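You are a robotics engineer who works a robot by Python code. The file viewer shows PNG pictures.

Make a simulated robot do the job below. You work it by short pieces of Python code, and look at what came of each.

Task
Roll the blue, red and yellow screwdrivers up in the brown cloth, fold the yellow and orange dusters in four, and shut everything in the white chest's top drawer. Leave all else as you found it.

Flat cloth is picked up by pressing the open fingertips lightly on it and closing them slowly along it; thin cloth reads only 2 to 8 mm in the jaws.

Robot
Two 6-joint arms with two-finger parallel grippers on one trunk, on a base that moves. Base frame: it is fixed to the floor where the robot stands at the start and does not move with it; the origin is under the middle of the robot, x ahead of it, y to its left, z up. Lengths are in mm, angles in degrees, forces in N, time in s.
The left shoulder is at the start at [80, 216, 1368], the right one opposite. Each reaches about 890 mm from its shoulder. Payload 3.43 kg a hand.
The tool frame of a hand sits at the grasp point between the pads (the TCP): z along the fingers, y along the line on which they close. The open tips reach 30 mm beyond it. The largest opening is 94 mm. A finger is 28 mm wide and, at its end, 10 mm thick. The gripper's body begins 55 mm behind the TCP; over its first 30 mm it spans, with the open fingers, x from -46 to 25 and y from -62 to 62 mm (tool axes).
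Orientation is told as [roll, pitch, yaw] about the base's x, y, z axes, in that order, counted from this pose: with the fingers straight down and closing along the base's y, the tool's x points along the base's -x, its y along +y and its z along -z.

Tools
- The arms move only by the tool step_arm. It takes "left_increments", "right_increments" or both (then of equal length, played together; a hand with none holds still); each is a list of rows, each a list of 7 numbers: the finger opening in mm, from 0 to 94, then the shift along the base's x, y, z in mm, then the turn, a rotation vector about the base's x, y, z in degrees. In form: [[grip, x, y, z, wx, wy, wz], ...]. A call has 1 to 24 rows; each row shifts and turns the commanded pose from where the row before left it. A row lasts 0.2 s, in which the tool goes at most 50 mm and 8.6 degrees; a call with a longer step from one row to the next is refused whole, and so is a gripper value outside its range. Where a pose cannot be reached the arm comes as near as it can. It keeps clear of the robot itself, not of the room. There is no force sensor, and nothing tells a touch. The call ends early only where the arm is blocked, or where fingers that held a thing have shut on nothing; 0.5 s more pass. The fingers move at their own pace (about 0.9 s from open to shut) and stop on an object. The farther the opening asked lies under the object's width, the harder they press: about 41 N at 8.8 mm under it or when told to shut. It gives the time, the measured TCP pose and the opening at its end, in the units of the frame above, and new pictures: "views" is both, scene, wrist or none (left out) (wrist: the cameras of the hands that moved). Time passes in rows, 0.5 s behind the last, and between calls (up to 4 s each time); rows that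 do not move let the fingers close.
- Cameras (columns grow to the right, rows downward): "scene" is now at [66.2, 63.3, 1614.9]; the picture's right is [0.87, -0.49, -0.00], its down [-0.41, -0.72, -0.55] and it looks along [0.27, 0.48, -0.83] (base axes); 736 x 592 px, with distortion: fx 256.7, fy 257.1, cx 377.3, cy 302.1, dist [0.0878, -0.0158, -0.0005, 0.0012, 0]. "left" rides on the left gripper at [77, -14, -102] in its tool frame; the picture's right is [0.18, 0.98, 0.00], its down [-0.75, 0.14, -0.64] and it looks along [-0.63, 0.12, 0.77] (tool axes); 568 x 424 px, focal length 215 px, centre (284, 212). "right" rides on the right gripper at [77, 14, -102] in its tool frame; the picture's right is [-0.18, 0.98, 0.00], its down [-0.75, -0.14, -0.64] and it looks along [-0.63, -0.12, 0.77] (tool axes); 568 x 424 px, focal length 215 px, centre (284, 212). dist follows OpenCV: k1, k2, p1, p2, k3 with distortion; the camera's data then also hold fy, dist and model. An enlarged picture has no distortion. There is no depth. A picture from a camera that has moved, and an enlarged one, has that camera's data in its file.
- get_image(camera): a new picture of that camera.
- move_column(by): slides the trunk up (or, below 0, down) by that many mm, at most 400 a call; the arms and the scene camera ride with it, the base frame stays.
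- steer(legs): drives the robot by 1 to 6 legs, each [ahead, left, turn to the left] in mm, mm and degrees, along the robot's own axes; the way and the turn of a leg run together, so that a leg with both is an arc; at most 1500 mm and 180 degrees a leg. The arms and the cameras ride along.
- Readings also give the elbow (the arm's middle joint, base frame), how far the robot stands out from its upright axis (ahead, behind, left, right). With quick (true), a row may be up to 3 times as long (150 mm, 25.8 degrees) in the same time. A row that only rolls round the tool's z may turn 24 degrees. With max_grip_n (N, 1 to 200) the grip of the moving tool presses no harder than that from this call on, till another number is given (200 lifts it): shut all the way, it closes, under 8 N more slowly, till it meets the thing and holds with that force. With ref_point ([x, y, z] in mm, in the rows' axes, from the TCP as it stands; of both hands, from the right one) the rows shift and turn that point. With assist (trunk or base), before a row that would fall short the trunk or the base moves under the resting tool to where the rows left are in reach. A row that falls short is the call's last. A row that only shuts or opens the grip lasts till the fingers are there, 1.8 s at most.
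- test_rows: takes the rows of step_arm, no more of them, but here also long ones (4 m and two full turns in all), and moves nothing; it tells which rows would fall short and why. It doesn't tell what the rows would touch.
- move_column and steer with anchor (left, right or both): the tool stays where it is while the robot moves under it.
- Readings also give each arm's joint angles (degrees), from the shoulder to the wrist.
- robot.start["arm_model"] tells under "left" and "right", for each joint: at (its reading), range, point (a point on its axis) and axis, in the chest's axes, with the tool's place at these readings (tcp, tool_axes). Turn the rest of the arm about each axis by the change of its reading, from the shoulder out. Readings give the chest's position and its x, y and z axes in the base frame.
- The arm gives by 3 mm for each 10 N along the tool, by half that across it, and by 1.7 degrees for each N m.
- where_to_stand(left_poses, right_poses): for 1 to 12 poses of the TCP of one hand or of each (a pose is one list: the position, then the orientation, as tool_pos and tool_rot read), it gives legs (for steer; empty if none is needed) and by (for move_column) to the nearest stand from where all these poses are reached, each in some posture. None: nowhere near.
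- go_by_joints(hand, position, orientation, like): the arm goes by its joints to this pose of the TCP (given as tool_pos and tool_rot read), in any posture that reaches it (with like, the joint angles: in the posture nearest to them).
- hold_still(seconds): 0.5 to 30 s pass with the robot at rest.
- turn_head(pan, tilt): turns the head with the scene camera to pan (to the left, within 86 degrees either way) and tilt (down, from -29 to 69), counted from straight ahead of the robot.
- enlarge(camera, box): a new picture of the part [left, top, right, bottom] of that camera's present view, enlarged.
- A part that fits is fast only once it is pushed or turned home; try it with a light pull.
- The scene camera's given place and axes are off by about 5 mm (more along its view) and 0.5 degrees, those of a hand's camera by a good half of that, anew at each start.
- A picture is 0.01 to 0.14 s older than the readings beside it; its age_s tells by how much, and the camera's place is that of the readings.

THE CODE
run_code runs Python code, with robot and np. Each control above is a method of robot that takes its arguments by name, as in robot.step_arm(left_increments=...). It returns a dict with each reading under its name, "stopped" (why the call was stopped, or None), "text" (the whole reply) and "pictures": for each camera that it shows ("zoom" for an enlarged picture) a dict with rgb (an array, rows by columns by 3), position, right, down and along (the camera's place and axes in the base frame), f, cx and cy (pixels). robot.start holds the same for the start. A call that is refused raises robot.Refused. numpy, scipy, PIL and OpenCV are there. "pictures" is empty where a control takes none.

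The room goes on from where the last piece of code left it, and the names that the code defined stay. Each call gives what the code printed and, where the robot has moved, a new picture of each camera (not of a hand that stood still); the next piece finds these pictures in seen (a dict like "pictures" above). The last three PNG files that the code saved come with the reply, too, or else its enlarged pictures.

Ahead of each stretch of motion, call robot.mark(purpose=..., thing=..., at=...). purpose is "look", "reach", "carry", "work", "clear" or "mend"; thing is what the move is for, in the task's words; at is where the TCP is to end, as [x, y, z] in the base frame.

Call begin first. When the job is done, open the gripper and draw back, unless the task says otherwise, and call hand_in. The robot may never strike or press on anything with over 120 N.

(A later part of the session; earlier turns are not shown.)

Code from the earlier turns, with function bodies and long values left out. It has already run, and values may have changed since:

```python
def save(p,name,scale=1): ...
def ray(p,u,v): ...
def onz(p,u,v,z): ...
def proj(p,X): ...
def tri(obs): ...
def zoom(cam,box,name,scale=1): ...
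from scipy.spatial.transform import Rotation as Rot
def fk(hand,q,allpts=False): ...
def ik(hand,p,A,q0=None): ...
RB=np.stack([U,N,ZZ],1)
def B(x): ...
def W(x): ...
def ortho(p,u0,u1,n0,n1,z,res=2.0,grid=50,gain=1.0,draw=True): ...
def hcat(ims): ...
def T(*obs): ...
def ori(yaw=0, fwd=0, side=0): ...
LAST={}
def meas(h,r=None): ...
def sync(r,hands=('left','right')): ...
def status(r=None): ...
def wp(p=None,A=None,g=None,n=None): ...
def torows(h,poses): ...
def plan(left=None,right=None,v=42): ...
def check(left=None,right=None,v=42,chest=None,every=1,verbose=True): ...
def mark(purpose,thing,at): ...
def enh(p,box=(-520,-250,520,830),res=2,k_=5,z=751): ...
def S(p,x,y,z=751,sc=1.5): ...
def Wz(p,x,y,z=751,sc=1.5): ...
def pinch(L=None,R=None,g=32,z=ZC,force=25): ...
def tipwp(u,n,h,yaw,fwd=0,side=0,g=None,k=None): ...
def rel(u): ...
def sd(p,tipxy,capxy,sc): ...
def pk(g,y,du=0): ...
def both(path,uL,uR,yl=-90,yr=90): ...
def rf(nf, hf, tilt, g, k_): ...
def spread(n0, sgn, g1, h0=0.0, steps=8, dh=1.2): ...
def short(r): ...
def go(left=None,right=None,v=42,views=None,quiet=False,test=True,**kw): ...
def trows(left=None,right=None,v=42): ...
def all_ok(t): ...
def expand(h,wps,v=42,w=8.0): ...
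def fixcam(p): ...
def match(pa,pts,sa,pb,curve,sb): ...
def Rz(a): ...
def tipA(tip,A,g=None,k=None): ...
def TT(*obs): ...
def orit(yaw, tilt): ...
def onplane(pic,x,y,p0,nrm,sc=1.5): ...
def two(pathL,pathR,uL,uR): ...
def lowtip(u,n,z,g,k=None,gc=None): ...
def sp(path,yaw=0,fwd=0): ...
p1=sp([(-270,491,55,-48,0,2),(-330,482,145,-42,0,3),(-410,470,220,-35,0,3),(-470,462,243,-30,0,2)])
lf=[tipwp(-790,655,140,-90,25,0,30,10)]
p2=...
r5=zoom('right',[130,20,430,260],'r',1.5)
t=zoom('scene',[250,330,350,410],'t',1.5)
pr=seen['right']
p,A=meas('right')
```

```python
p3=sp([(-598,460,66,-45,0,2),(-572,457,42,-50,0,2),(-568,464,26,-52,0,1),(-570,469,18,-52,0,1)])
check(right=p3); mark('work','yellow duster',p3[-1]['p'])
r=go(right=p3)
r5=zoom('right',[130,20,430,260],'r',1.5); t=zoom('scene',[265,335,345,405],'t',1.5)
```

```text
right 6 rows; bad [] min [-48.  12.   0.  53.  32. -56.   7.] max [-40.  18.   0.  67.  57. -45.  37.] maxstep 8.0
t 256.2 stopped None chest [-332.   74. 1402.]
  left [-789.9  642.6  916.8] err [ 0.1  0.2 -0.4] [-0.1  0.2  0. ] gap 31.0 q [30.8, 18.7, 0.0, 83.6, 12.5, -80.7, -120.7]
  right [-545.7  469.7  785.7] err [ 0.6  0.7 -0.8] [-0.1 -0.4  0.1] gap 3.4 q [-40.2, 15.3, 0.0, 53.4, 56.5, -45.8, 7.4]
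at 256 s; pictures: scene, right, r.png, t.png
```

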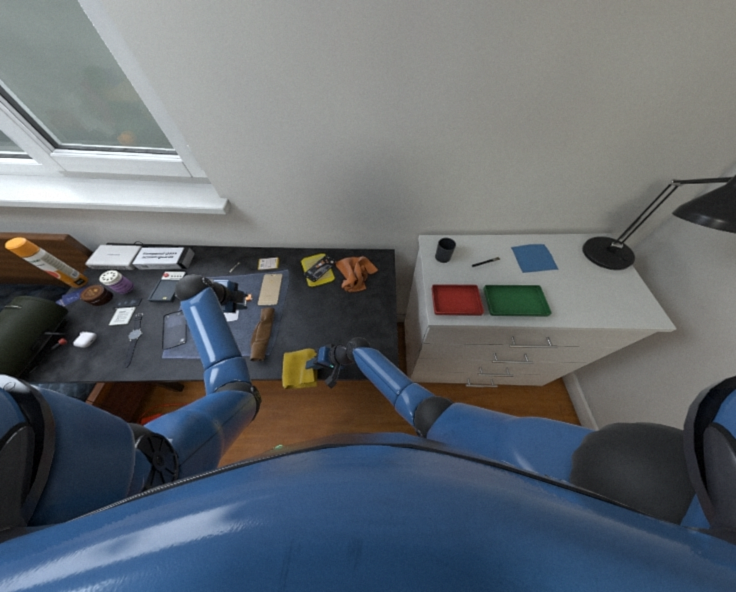

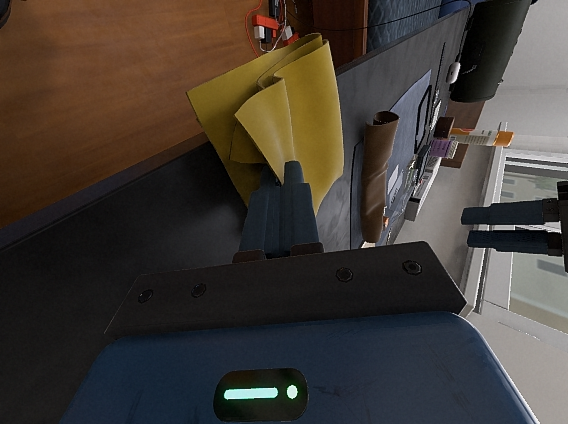

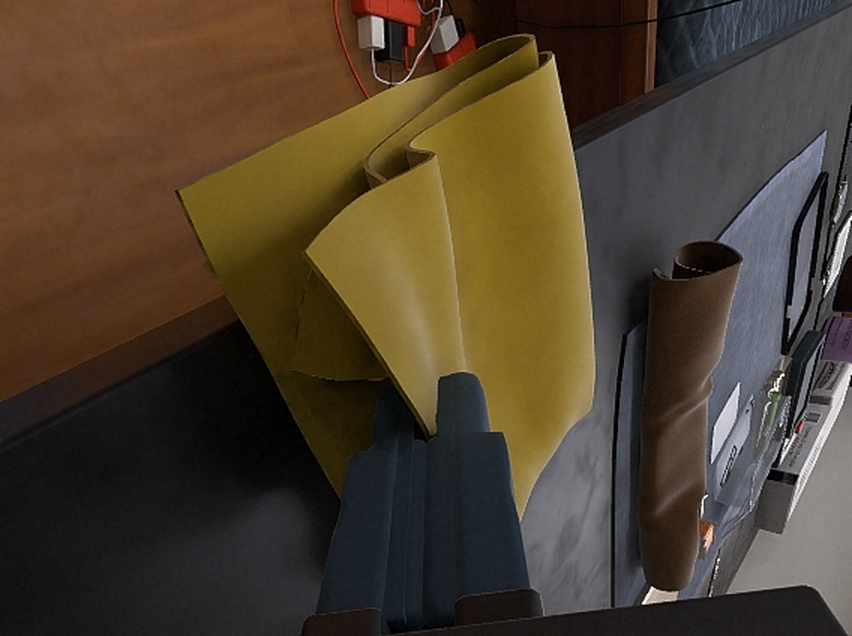

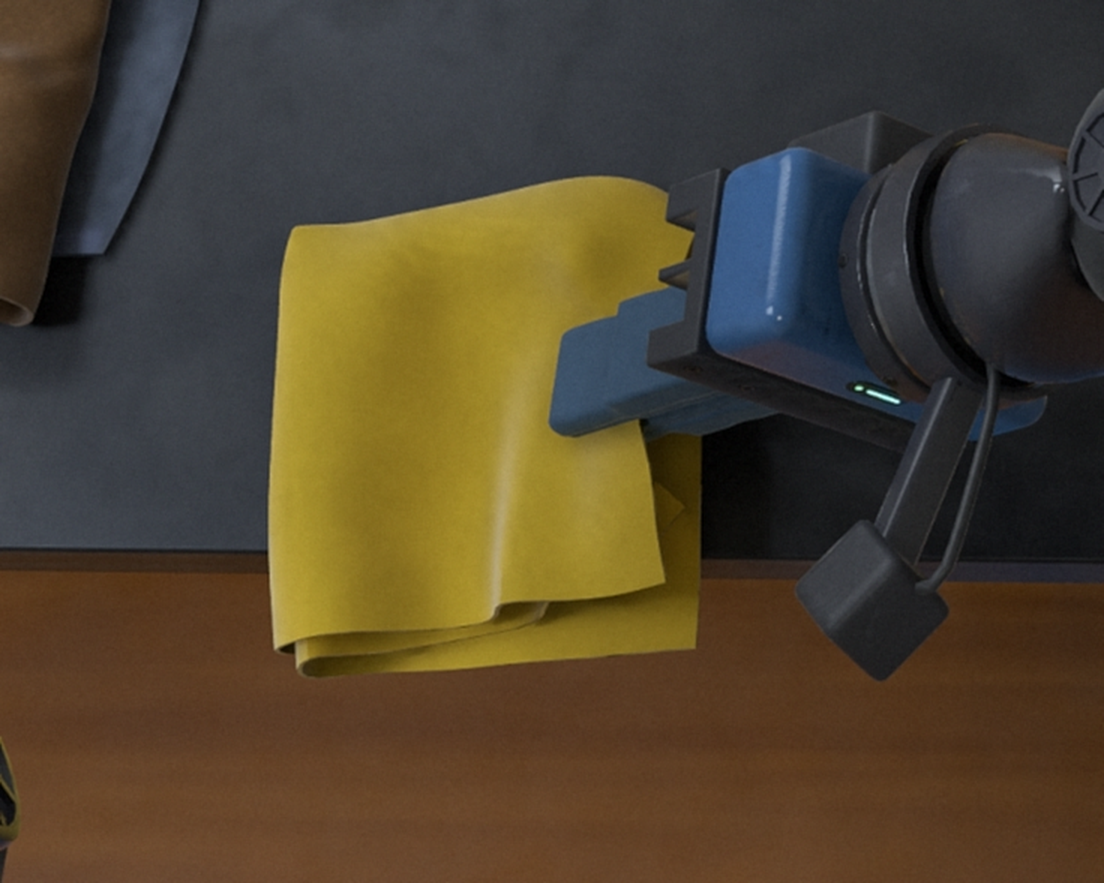

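```python
print(S(t,600,178,775).round(0),S(t,293,227,760).round(0),S(t,663,582,775).round(0),S(t,685,510,762).round(0),S(t,696,648,755).round(0),S(t,272,560,762).round(0))
def oy(yaw,side): return Rz(yaw)@ori(0,0,side)
p4=[tipA([-568,464,768],oy(8,-52),0,1),tipA([-568,464,769],oy(8,-52),16,1),tipA([-571,464,773],oy(8,-52),16,1),tipA([-563,462,774],oy(8,-52),16,1),tipA([-540,458,775],oy(8,-52),16,2),tipA([-510,460,795],oy(8,-50),16,1)]
check(right=p4); mark('clear','yellow duster',p4[-1]['p'])
r=go(right=p4)
r5=zoom('right',[130,20,430,260],'r',1.5); t=zoom('scene',[265,335,345,405],'t',1.5)
```

```text
[-573.  526.  775.] [-662.  517.  760.] [-540.  414.  775.] [-540.  437.  762.] [-534.  402.  755.] [-649.  423.  762.]
right 7 rows; bad [] min [-39.   9.   0.  48.  51. -63.  -1.] max [-33.  19.   0.  69.  59. -52.   7.] maxstep 11.0
t 258.8 stopped None chest [-331.   74. 1402.]
  left [-789.6  642.6  917.1] err [ 0.4  0.2 -0.1] [-0.1  0.2  0. ] gap 31.0 q [30.8, 18.7, 0.0, 83.6, 12.5, -80.7, -120.7]
  right [-487.2  463.1  813.6] err [ 0.1 -0.1 -0.7] [-0.3 -0.2  0.1] gap 16.3 q [-33.0, 8.9, 0.0, 68.7, 50.9, -63.1, 6.9]
at 259 s; pictures: scene, right, r.png, t.png
```

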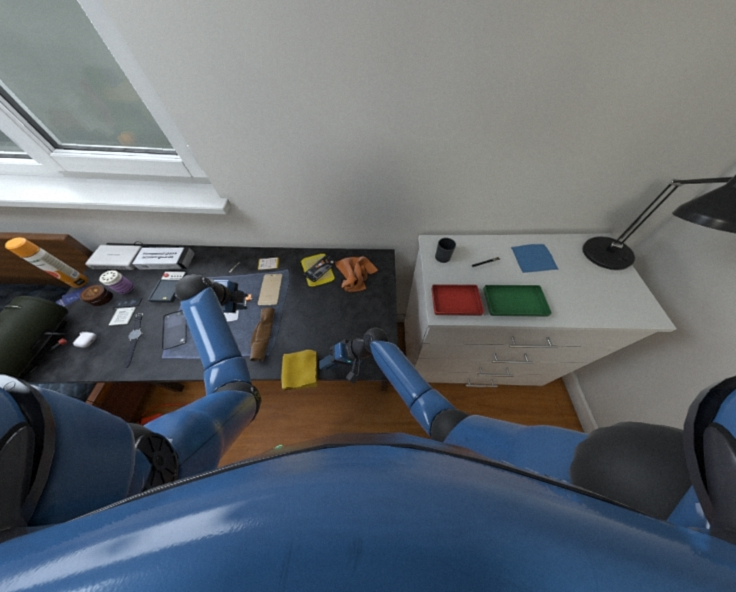

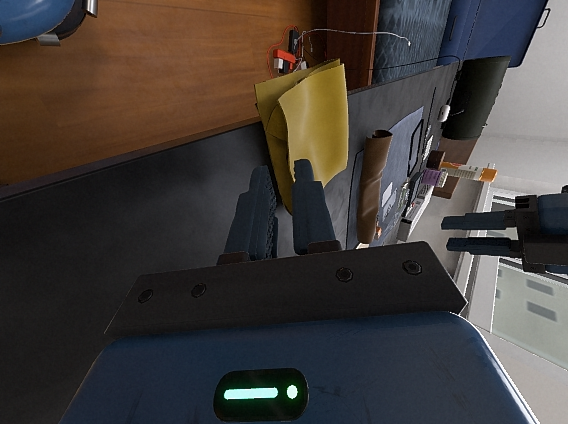

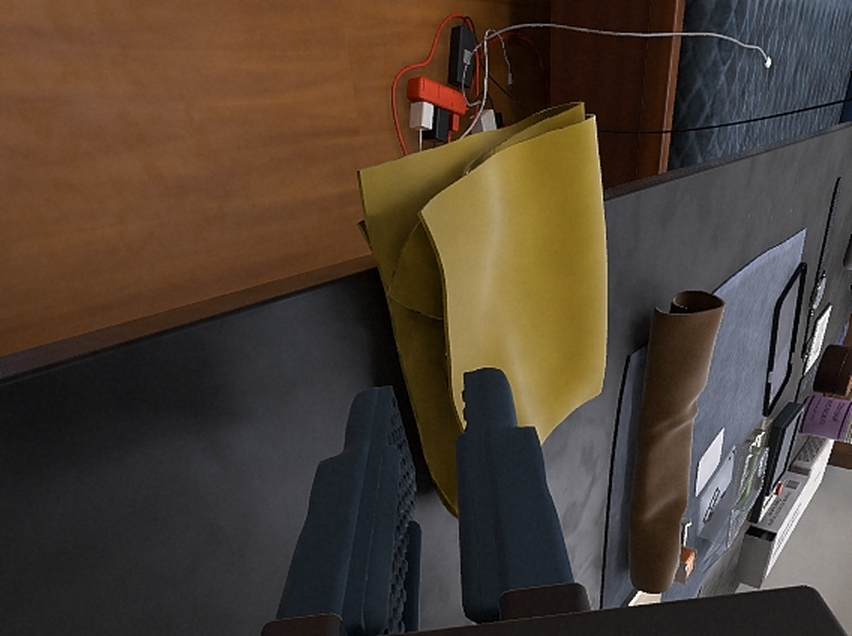

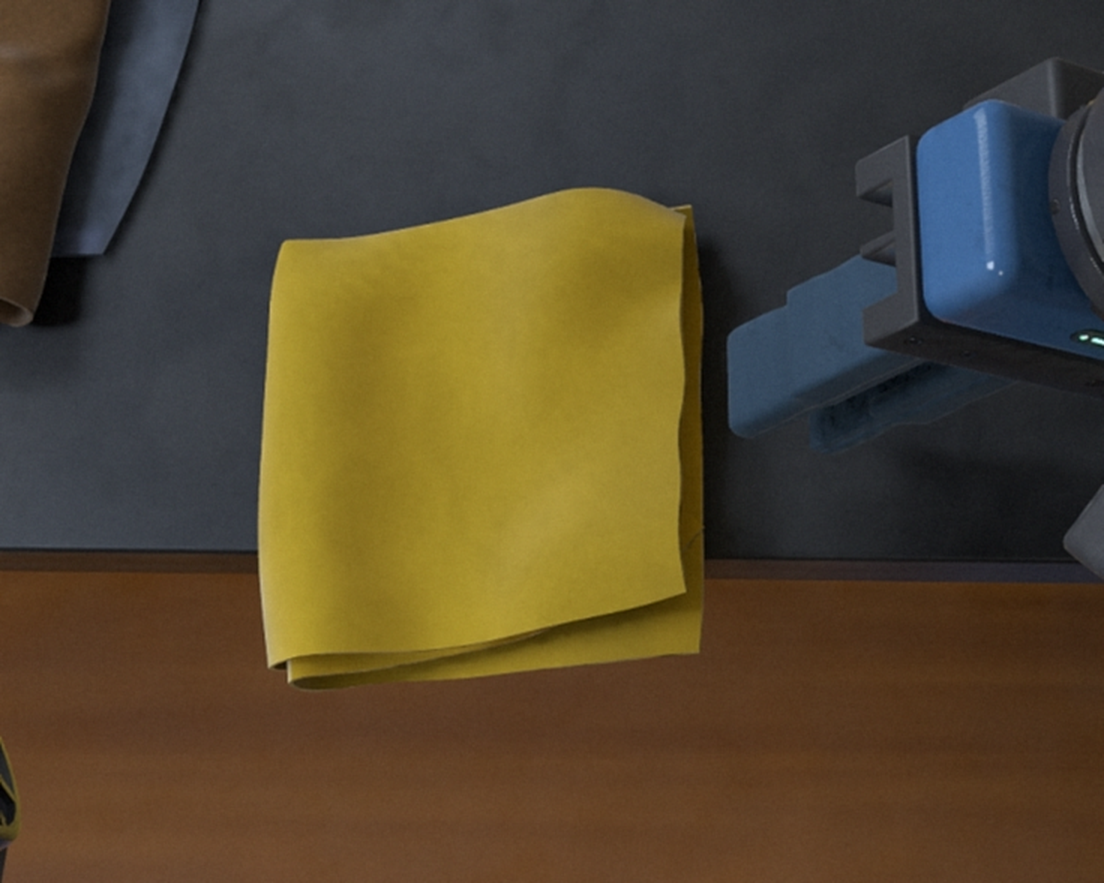

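```python
o1=zoom('scene',[325,248,387,300],'o',1.5)
for nm,x,y in [('a',900,380)]: pass
im=ortho(o1,-560,-290,770,1010,755,res=4,grid=25); im.save('oo.png')
```

```text
at 259 s; pictures: o.png, oo.png
```

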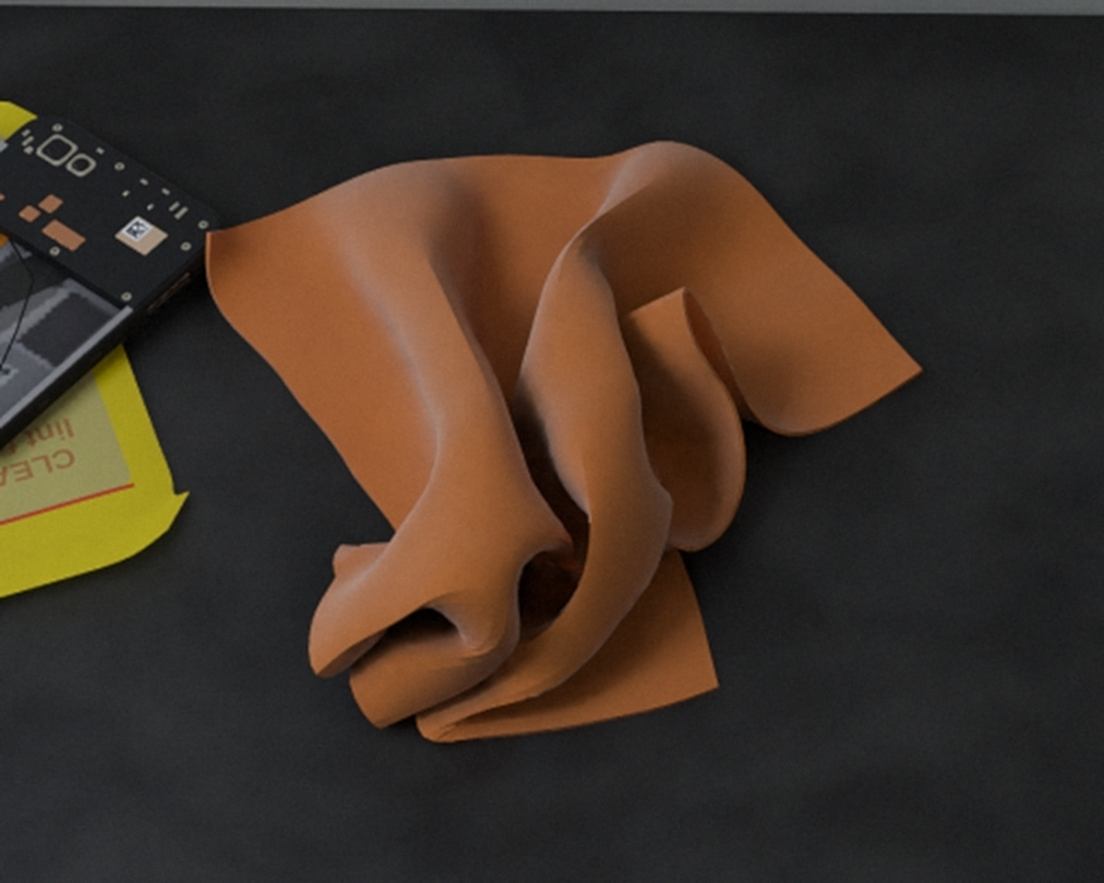

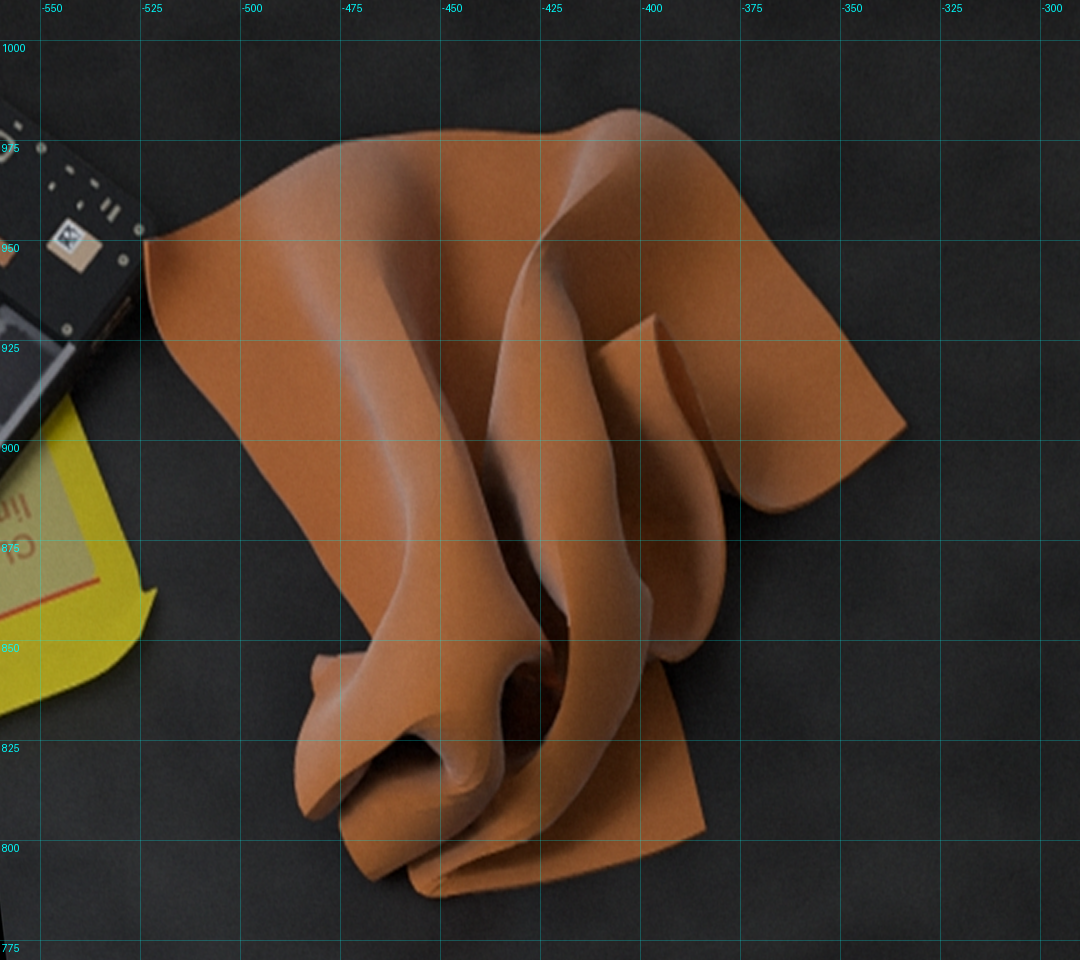

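```python
def ikchk(h,wps,chest,q0=None):
    c=np.array(chest,float); CA=RB.T@np.array(LAST['chest axes']).T; q=np.array(LAST[h+'_joint angles']) if q0 is None else q0
    for w_ in wps:
        for it in range(3): q,e=ik(h,CA.T@(w_['p']-c),CA.T@w_['A'],q)
        print(h,w_['p'].round(0),'e',round(e,1),q.round(0))
    return q
for cz in (1245,1275):
    print(cz)
    ikchk('left',[tipwp(-385,812,45,15,5),tipwp(-385,812,0,15),tipwp(-430,730,0,-45),tipwp(-460,600,0,-90)],[-380,235,cz])
    ikchk('right',[tipwp(-240,800,60,100,10),tipwp(-344,899,30,121),tipwp(-344,899,0,121),tipwp(-280,600,0,90)],[-380,235,cz])
    ikchk('left',[tipwp(-460,420,0,-90),tipwp(-460,420,0,-90,45)],[-345,55,cz])
    ikchk('right',[tipwp(-270,420,0,90),tipwp(-270,420,0,90,45)],[-345,55,cz])
```

```text
1245
left [-385.  809.  825.] e 0.0 [ -24.   30.    0.   81.   -2. -107.   38.]
left [-385.  812.  780.] e 0.0 [ -23.   32.    0.   70.    0. -102.   38.]
left [-430.  730.  780.] e 0.0 [ -22.   16.    0.   94.    0. -111.  -23.]
left [-460.  600.  780.] e 1.7 [ -26.   -4.    0.  119.    0. -115.  -65.]
right [-240.  795.  840.] e 0.0 [  -9.   19.    0.  100.   -2. -110.  -91.]
right [-344.  899.  810.] e 0.0 [ -17.   47.    0.   48.   -0.  -95. -104.]
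right [-344.  899.  780.] e 0.0 [ -17.   48.    0.   41.   -0.  -89. -104.]
right [-280.  600.  780.] e 1.9 [ -22.   -5.    0.  121.   -0. -115.  -68.]
left [-460.  420.  780.] e 1.9 [ -20.   -6.    0.  121.    0. -115.  -71.]
left [-460.  399.  771.] e 0.0 [-40. -32.   0. 128. -31. -62. -44.]
right [-270.  420.  780.] e 1.8 [ -26.   -4.    0.  119.   -0. -115.  -64.]
right [-270.  399.  771.] e 0.0 [-50. -28.   0. 126. -35. -70. -36.]
1275
left [-385.  809.  825.] e 0.0 [ -24.   29.    0.   78.   -2. -102.   38.]
left [-385.  812.  780.] e 0.0 [-23.  32.   0.  65.   0. -97.  38.]
left [-430.  730.  780.] e 0.0 [ -22.   15.    0.   90.    0. -106.  -23.]
left [-460.  600.  780.] e 0.0 [ -26.   -5.    0.  115.    0. -110.  -65.]
right [-240.  795.  840.] e 0.0 [  -9.   18.    0.   97.   -2. -105.  -91.]
right [-344.  899.  810.] e 0.0 [ -17.   48.    0.   41.   -0.  -89. -104.]
right [-344.  899.  780.] e 0.0 [ -17.   50.    0.   30.   -0.  -81. -104.]
right [-280.  600.  780.] e 0.0 [ -22.   -6.    0.  117.   -0. -110.  -68.]
left [-460.  420.  780.] e 0.0 [ -20.   -7.    0.  117.    0. -110.  -71.]
left [-460.  399.  771.] e 0.0 [-40. -32.   0. 123. -32. -58. -41.]
right [-270.  420.  780.] e 0.0 [ -26.   -5.    0.  115.   -0. -110.  -64.]
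right [-270.  399.  771.] e 0.0 [-50. -28.   0. 121. -37. -65. -33.]
at 259 s; pictures: none, as the robot has not moved
```

```python
lf=[tipwp(-340,640,177,15,6,0,46,15)]
rt=[tipwp(-330,540,140,55,5,-25,40,7),tipwp(-167,639,197,100,8,0,46,7)]
check(lf,rt); mark('reach','orange duster',[-388,798,830])
r=go(lf,rt)
r=robot.steer(legs=[[161,48,0]]); sync(r); print(r['stopped'])
r=robot.move_column(by=-127); sync(r); status()
l=zoom('left',[160,40,420,240],'l',1.5); r_=zoom('right',[100,60,400,280],'r',1.5); t=zoom('scene',[330,240,450,340],'t',1.5)
```

```text
left 15 rows; bad [] min [ -24.   13.    0.   82.   -6. -103. -110.] max [ 27.  26.   0.  97.  10. -82.  38.] maxstep 11.0
right 15 rows; bad [] min [ -30.    5.    0.   75.   -1. -109.  -94.] max [ -6.  19.   0. 102.  46. -69.   3.] maxstep 9.0
t 262.9 stopped None chest [-331.   75. 1402.]
  left [-339.5  637.2  955.7] err [ 0.5  0.3 -1.1] [ 0.1  0.1 -0.1] gap 44.8 q [-24.5, 26.3, 0.0, 82.3, -2.6, -103.0, 38.5]
  right [-166.4  635.7  977. ] err [0.6 0.9 0.3] [ 0.  -0.1 -0. ] gap 44.3 q [-6.2, 19.1, 0.0, 97.3, -1.1, -108.4, -94.0]
None
t 267.8 stopped None chest [-380.  233. 1276.]
  left [-387.4  796.5  829.2] err [0. 0. 0.] [0. 0. 0.] gap 44.8 q [-24.4, 26.5, 0.0, 82.0, -2.5, -103.0, 38.5]
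  right [-214.6  794.9  850.6] err [0. 0. 0.] [0. 0. 0.] gap 44.3 q [-6.2, 19.2, 0.0, 97.2, -1.1, -108.4, -94.0]
at 268 s; pictures: scene, right, left, l.png, r.png, t.png
```

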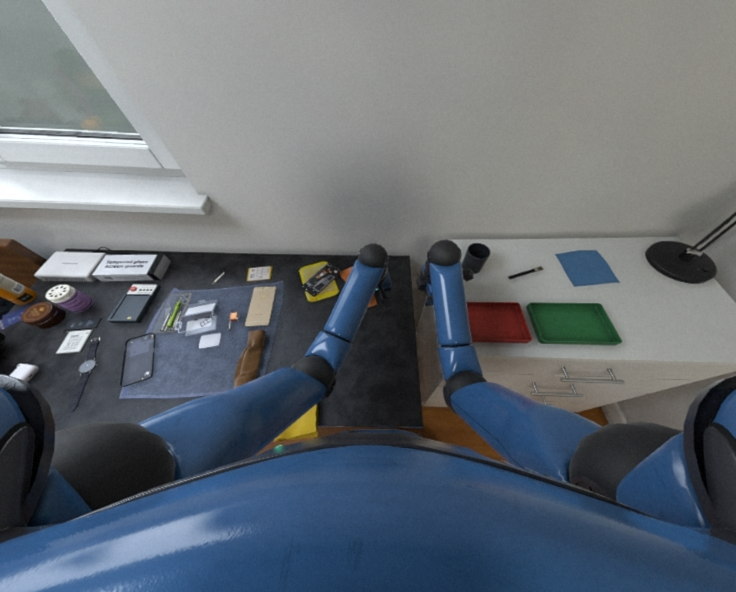

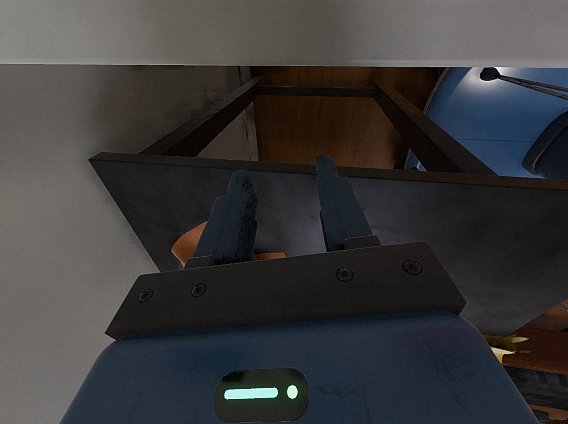

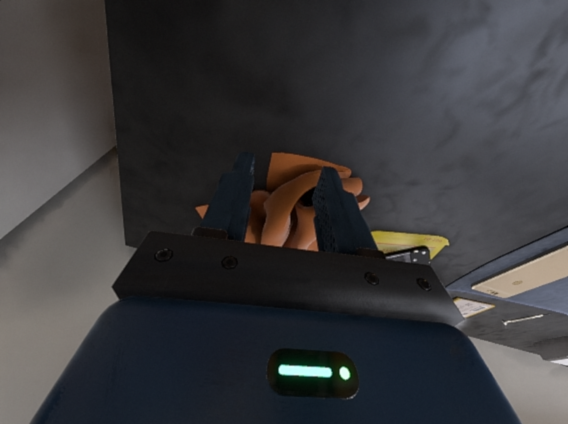

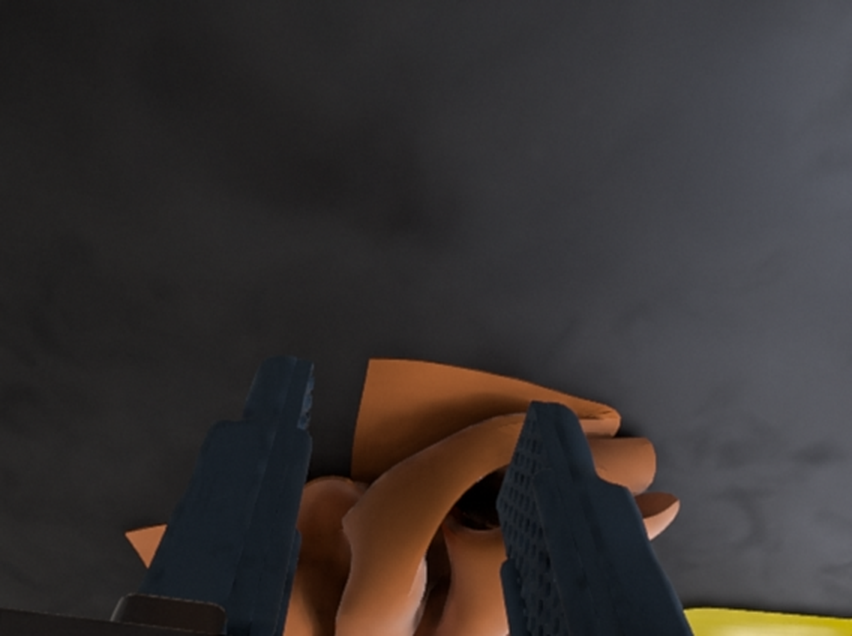

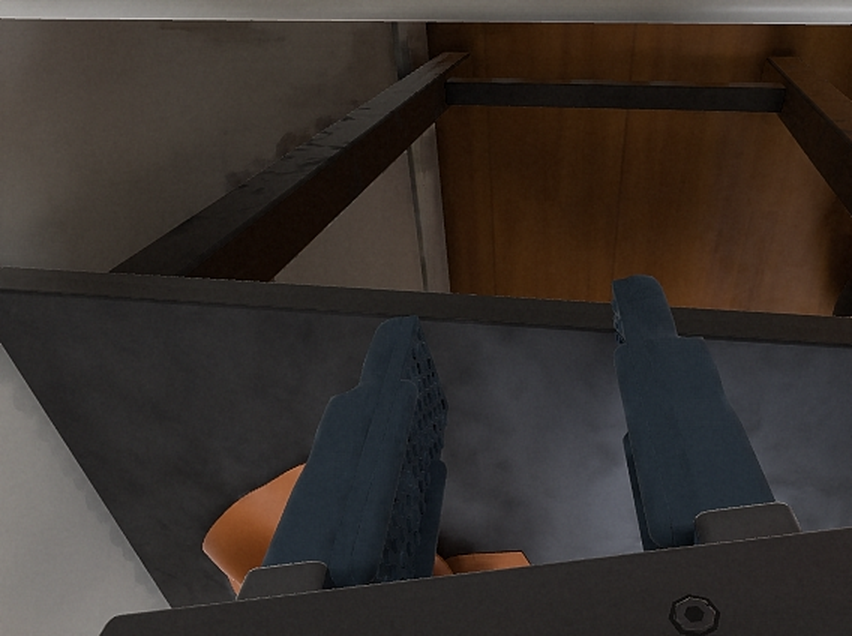

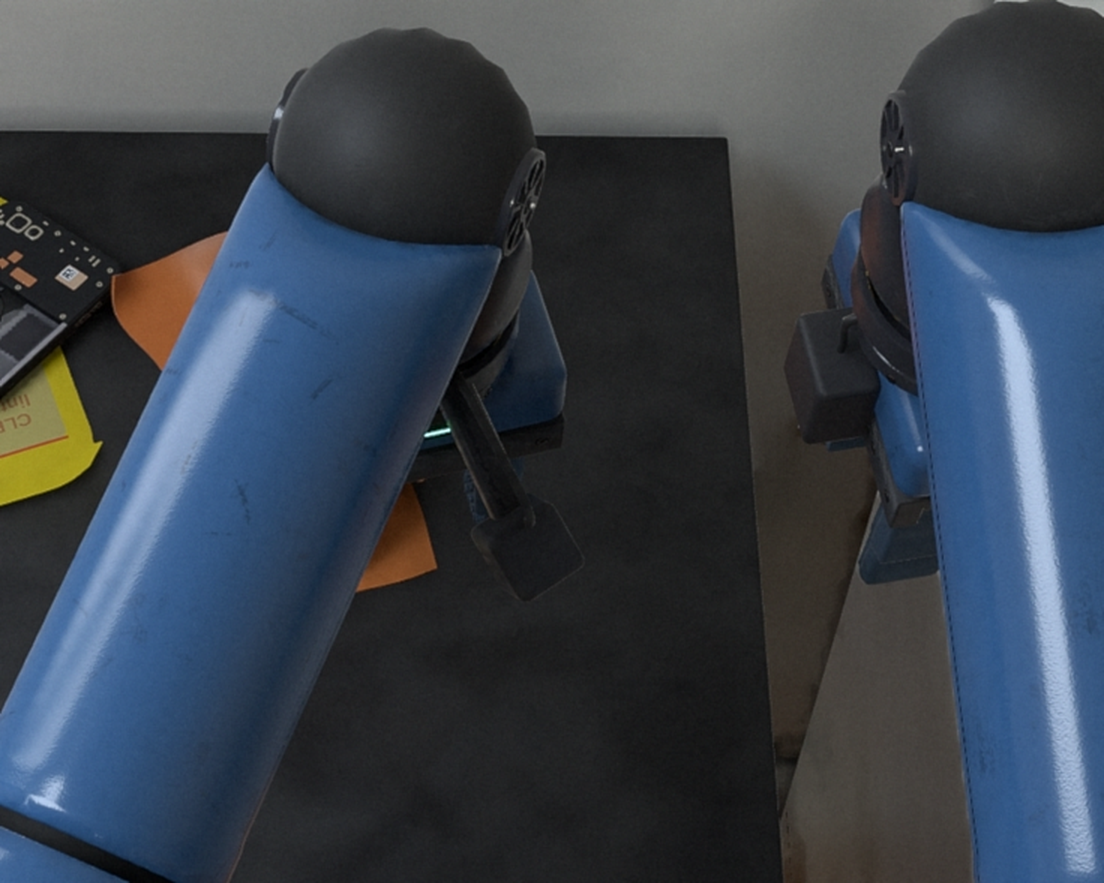

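```python
l=zoom('left',[230,125,390,255],'l',1.5)
print('G',Wz(seen['left'],272,152,752,1).round(1),S(t,437,568,752).round(1),'F',Wz(seen['left'],195,207,752,1).round(1))
im=ortho(l,-490,-340,770,890,752,res=6,grid=10,gain=1.4); im.save('oo.png')
print(W(l['position']))
```

```text
G [-379.5  812.   752. ] [-380.1  808.7  752. ] F [-328.5  915.5  752. ]
[-353.8  715.7  923.4]
at 268 s; pictures: l.png, oo.png
```

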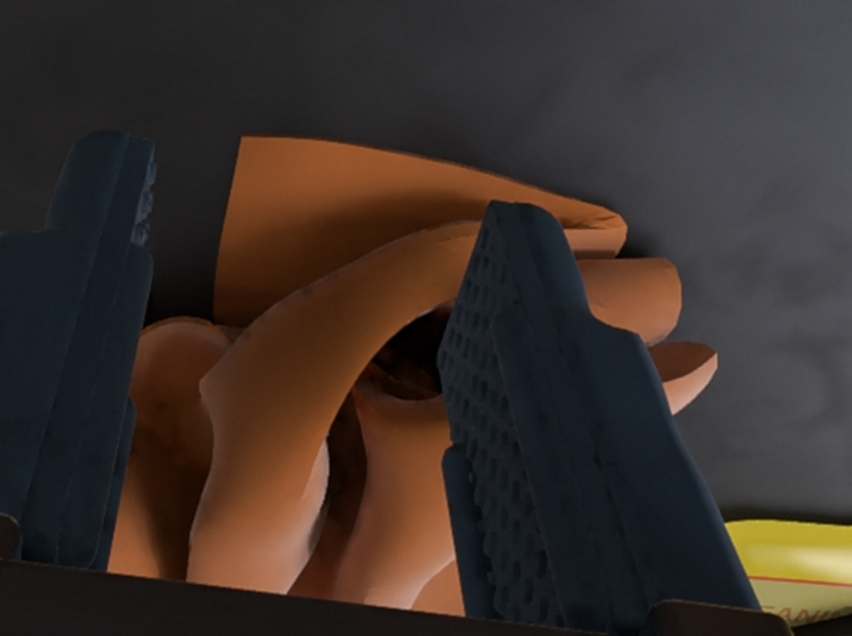

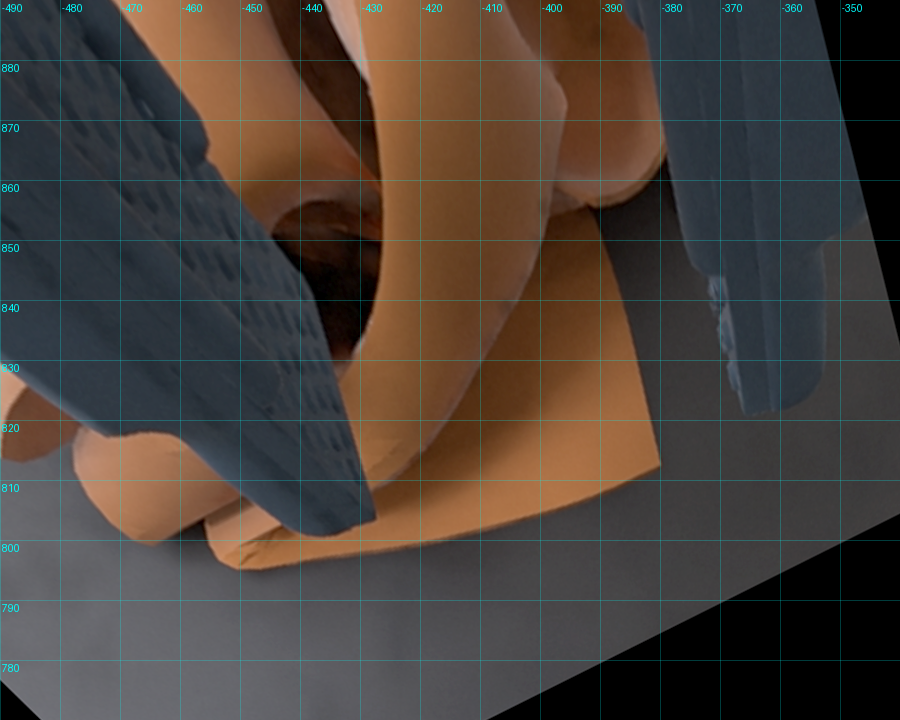

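```python
def inner(h,u,n,z,yaw,tilt,g,k=None,gc=None):
    s=1 if h=='right' else -1
    A=orit(yaw,s*tilt); a=np.radians(yaw-90+s*90); b=np.array([np.cos(a),np.sin(a),0]); tr=np.radians(tilt)
    yv=np.cos(tr)*b+np.sin(tr)*np.array([0,0,1.])
    return tipA(np.array([u,n,z],float)-yv*g/2,A,g if gc is None else gc,k)
G=np.array([-380,811.]); aG=np.array([-0.26,0.966]); bG=np.array([-0.966,-0.26])
q0=G+bG*20-aG*9; q1=G+bG*20+aG*9; print(q0,q1)
lf=[inner('left',*q0,775,15,-5,45,2),inner('left',*q0,756,15,-6,45,2),inner('left',*q1,755,15,-6,45,2),inner('left',*q1,749.5,15,-6,45,1),wp(n=1)]
check(lf); mark('reach','orange duster',lf[-2]['p'])
r=go(lf)
l=zoom('left',[200,90,400,260],'l',1.5)
```

```text
[-397.   797.1] [-401.7  814.5]
left 8 rows; bad [] min [ -24.   28.    0.   66.    1. -102.   36.] max [-21.  31.   0.  78.   5. -93.  38.] maxstep 4.0
t 269.5 stopped None chest [-380.  232. 1276.]
  left [-383.1  819.8  784.9] err [-0.   0.4  3.2] [0.4 0.1 0.3] gap 44.6 q [-21.2, 30.8, 0.0, 66.7, 4.6, -93.7, 36.7]
  right [-214.3  794.   850.6] err [ 0.3 -0.9  0. ] [0. 0. 0.] gap 44.3 q [-6.2, 19.1, 0.0, 97.2, -1.1, -108.3, -94.0]
at 269 s; pictures: scene, left, l.png
```

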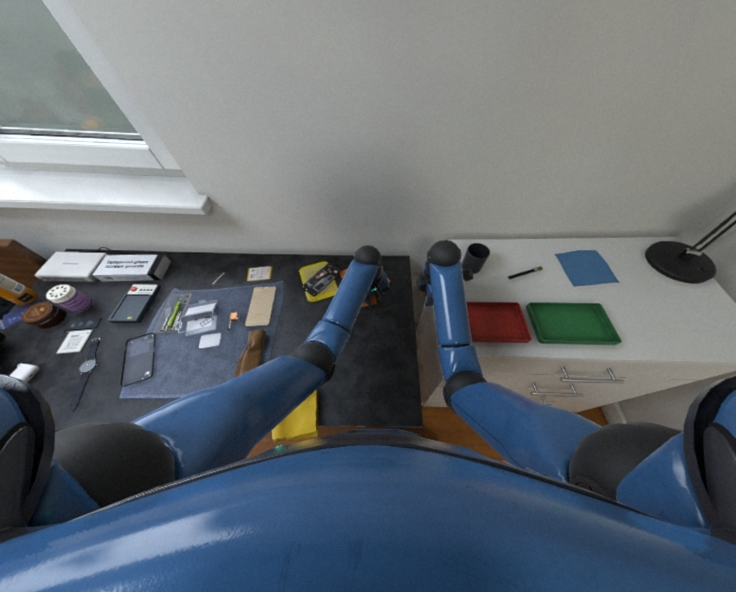

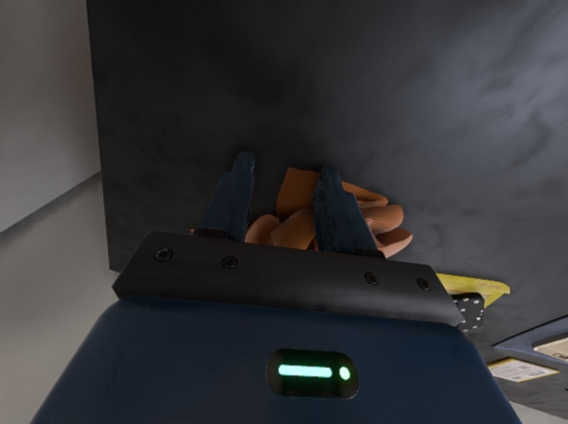

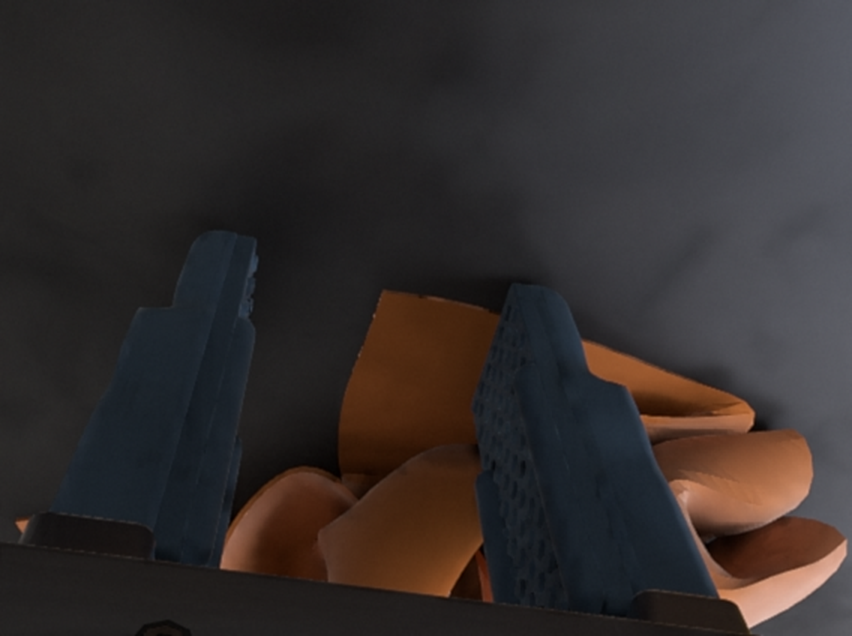

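```python
ZP=750.0
lf=[inner('left',-400,797,ZP,6,-6,45,2),inner('left',-411,779,ZP,-19,-6,45,3),inner('left',-432,767,ZP,-45,-6,45,4),wp(n=2)]
F=np.array([-329,911.]); aF=np.array([-0.85,-0.52]); bF=np.array([-0.55,0.835])
f1=F+aF*15+bF*24; print(f1)
rt=[tipwp(-235,830,65,104,5,0,45,4),inner('right',f1[0]+8,f1[1]-2,785,121,-4,45,7)]
check(lf,rt); mark('work','orange duster',lf[-2]['p'])
r=go(lf,rt)
l=zoom('left',[200,90,400,260],'l',1.5); r_=zoom('right',[170,90,370,260],'r',1.5)
```

```text
[-354.9  923.2]
left 11 rows; bad [] min [ -22.   21.    0.   68.    5. -105.  -24.] max [-20.  29.   0.  81.   6. -95.  32.] maxstep 8.0
right 11 rows; bad [] min [ -16.   21.    0.   26.   -1. -108. -104.] max [ -7.  56.   0.  94.  -1. -86. -95.] maxstep 17.0
t 272.7 stopped None chest [-380.  233. 1275.]
  left [-417.7  754.3  784.6] err [0.7 0.9 2.4] [ 0.6 -0.  -0.2] gap 44.8 q [-19.9, 21.3, 0.0, 82.1, 5.4, -105.3, -24.2]
  right [-337.7  903.5  815. ] err [-1.2 -0.3 -1.5] [-0.1  0.1 -0.1] gap 44.3 q [-16.5, 55.4, 0.0, 26.6, -0.9, -85.9, -104.1]
at 273 s; pictures: scene, right, left, l.png, r.png
```

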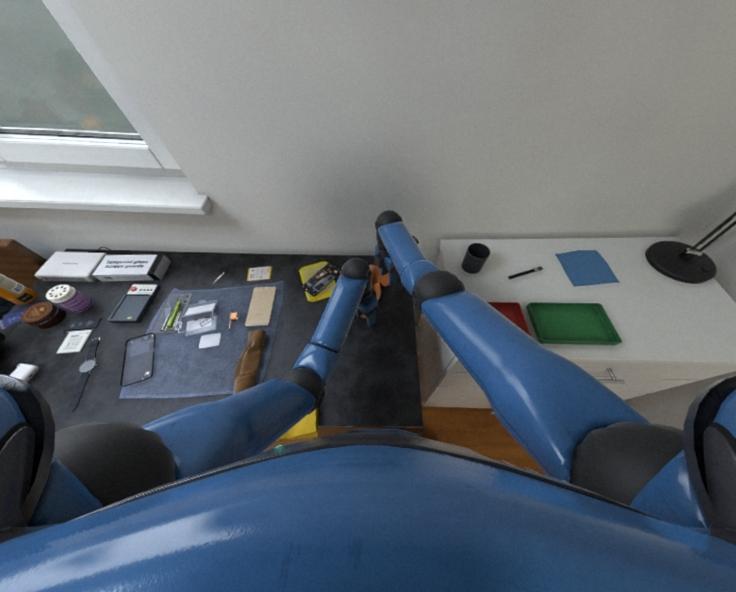

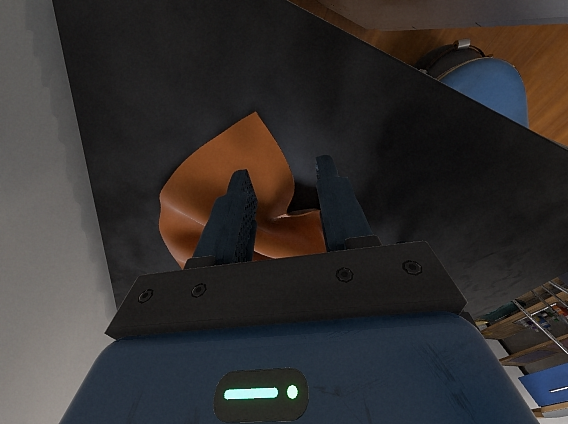

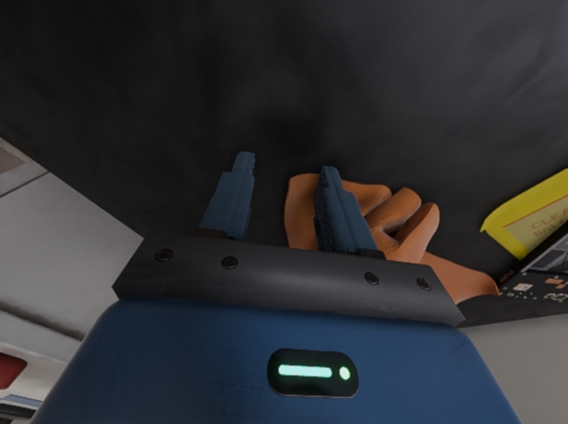

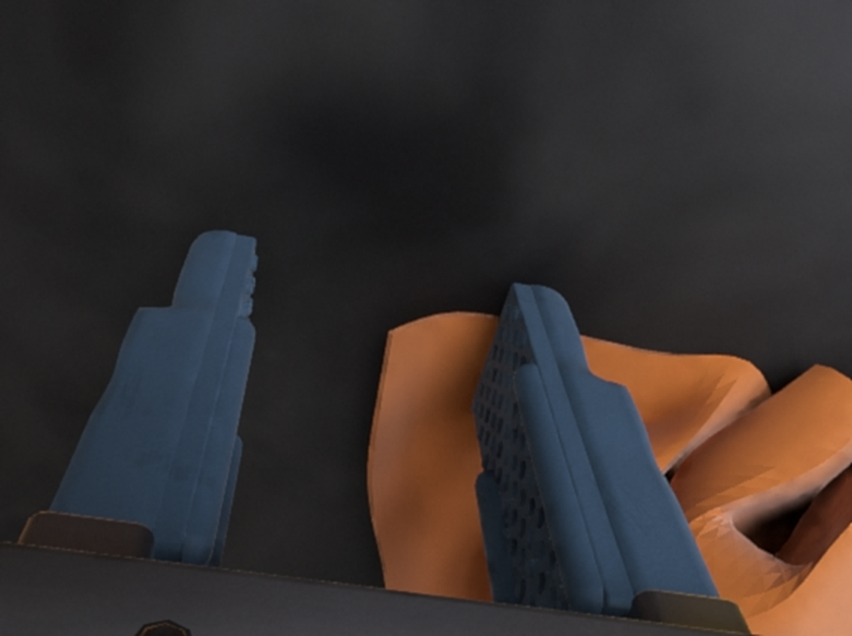

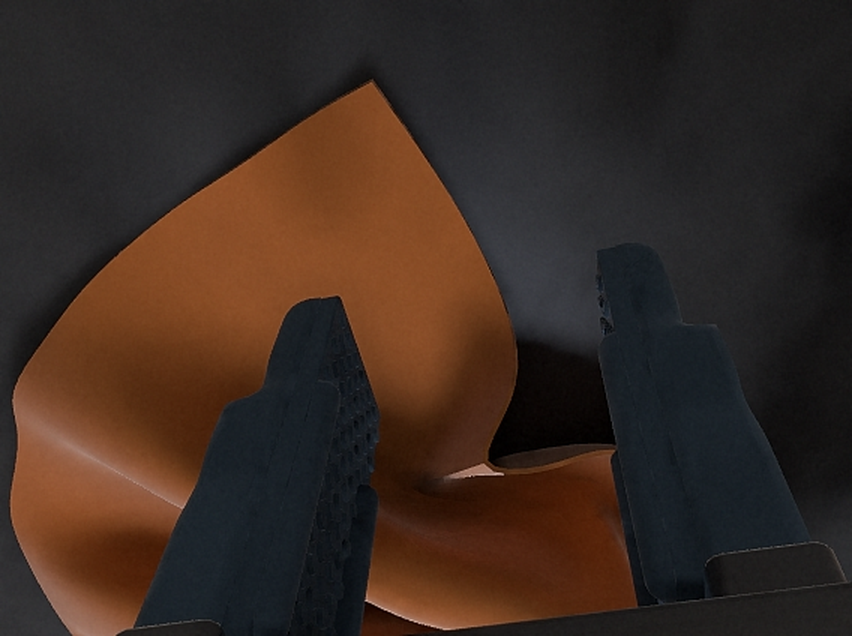

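```python
F=Wz(r_,373,80,752)[:2]; e1=Wz(r_,480,240,752)[:2]; e2=Wz(r_,170,212,752)[:2]
aF=(e1-F)/np.linalg.norm(e1-F); bF=(e2-F)/np.linalg.norm(e2-F); print(F.round(1),aF.round(2),bF.round(2),np.degrees(np.arctan2(-aF[1],-aF[0])),np.degrees(np.arctan2(bF[1],bF[0])))
im=ortho(r_,-420,-290,850,990,752,res=5,grid=10,gain=1.2); im.save('oo.png')
p,A=meas('left'); print('G tool',(A.T@(Wz(l,388,330,755)-p)).round(0))
```

```text
[-309.7  930.2] [-0.6 -0.8] [-0.8  0.7] 52.182091516935856 139.73685283288893
G tool [ 1.  5. 29.]
at 273 s; pictures: oo.png
```

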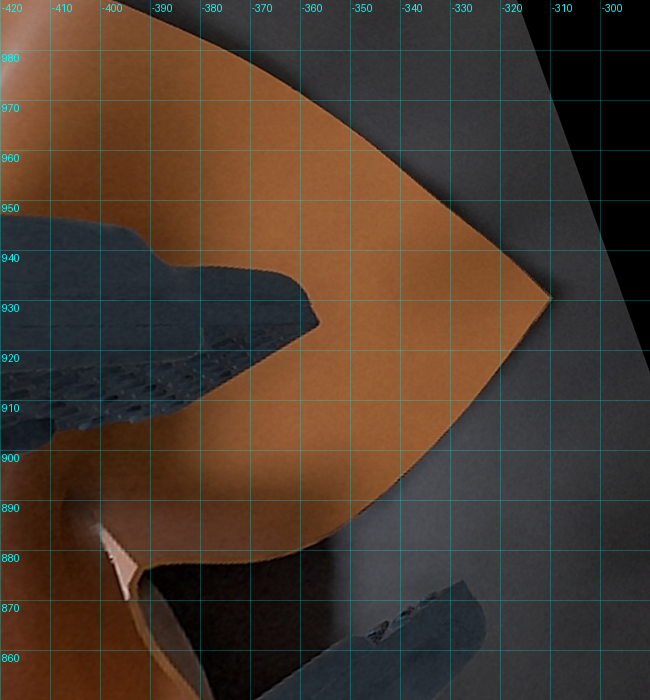

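```python
f1=F+aF*18+bF*24; print(f1)
def lean(w_,axis,deg,tip):
    R_=Rot.from_rotvec(np.array(axis,float)*np.radians(deg)).as_matrix(); tip=np.array(tip,float)
    return wp(tip+R_@(w_['p']-tip),R_@w_['A'],w_['g'],w_['n'])
ax=[0.77,-0.64,0]
rt=[lean(inner('right',*f1,762,140,-1,45,3),ax,5,[*f1,762]),lean(inner('right',*f1,ZP+1,140,-1,45,2),ax,5,[*f1,ZP+1]),wp(n=1)]
print(rt[0]['A'][:,2].round(2)); check(right=rt); t_=trows(right=rt)
```

```text
[-339.1  931.5]
[ 0.1  0.1 -1. ]
right 6 rows; bad [] min [ -16.   52.    0.   24.   -5.  -84. -123.] max [ -16.   54.    0.   30.   -2.  -76. -110.] maxstep 6.0
6 every row is in reach
at 273 s; pictures: scene
```

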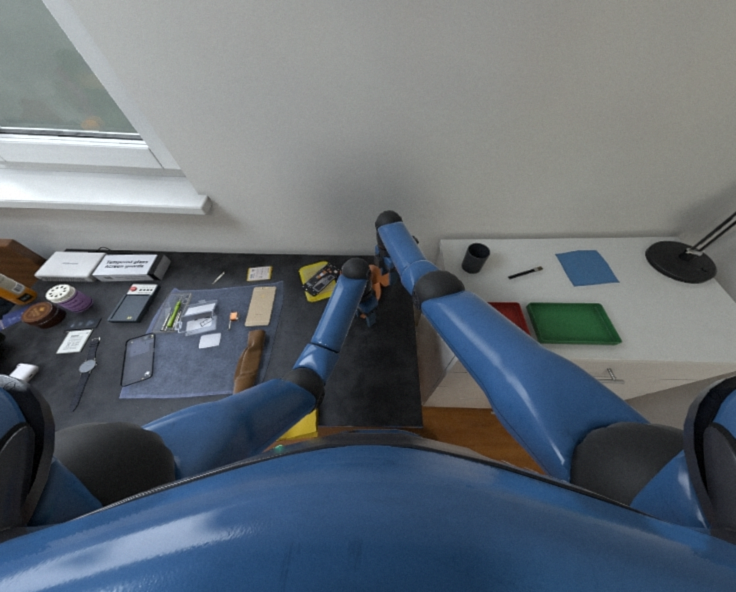

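```python
mark('reach','orange duster',rt[1]['p'])
r=go(right=rt)
lf=[inner('left',-436,755,ZP,-49,-6,45,2),inner('left',-452,700,ZP,-68,-6,45,4),inner('left',-468,632,ZP,-90,-6,45,4)]
rt=[lean(inner('right',-322,895,ZP+0.5,132,-3,45,2),ax,2,[-322,895,ZP]),inner('right',-292,770,ZP,110,-6,45,4),inner('right',-278,632,ZP,90,-6,45,4)]
check(lf,rt); mark('work','orange duster',rt[-1]['p'])
r=go(lf,rt)
l=zoom('left',[200,90,400,260],'l',1.5); r_=zoom('right',[170,90,370,260],'r',1.5); t=zoom('scene',[310,270,450,390],'t',1.5)
```

```text
t 274.1 stopped None chest [-380.  232. 1276.]
  left [-417.8  753.7  784.6] err [0.6 0.3 2.4] [ 0.6 -0.  -0.2] gap 44.8 q [-19.9, 21.3, 0.0, 82.0, 5.4, -105.3, -24.2]
  right [-324.5  915.3  782.3] err [-0.6 -0.1  1. ] [ 0.1 -0.   0.2] gap 44.1 q [-16.3, 53.4, 0.0, 24.4, -4.9, -75.8, -122.5]
left 10 rows; bad [(9, 1)] min [ -22.   -0.    0.   83.    2. -115.  -68.] max [ -20.   20.    0.  110.    6. -106.  -26.] maxstep 5.0
right 10 rows; bad [(9, 2)] min [ -19.   -1.    0.   36.   -4. -115. -120.] max [-15.  47.   0. 111.   2. -84. -70.] maxstep 13.0
t 276.5 stopped None chest [-380.  231. 1276.]
  left [-467.7  612.7  784.4] err [ 0.3 -0.1  2.2] [ 0.7 -0.2  0.2] gap 45.0 q [-21.9, -0.5, 0.0, 110.7, 2.4, -115.1, -67.2]
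  right [-279.1  614.2  783.7] err [-1.1  1.5  1.5] [ 1.2  0.1 -0. ] gap 44.1 q [-19.5, -1.5, 0.0, 111.7, 1.9, -114.7, -69.5]
at 276 s; pictures: scene, right, left, l.png, r.png, t.png
```

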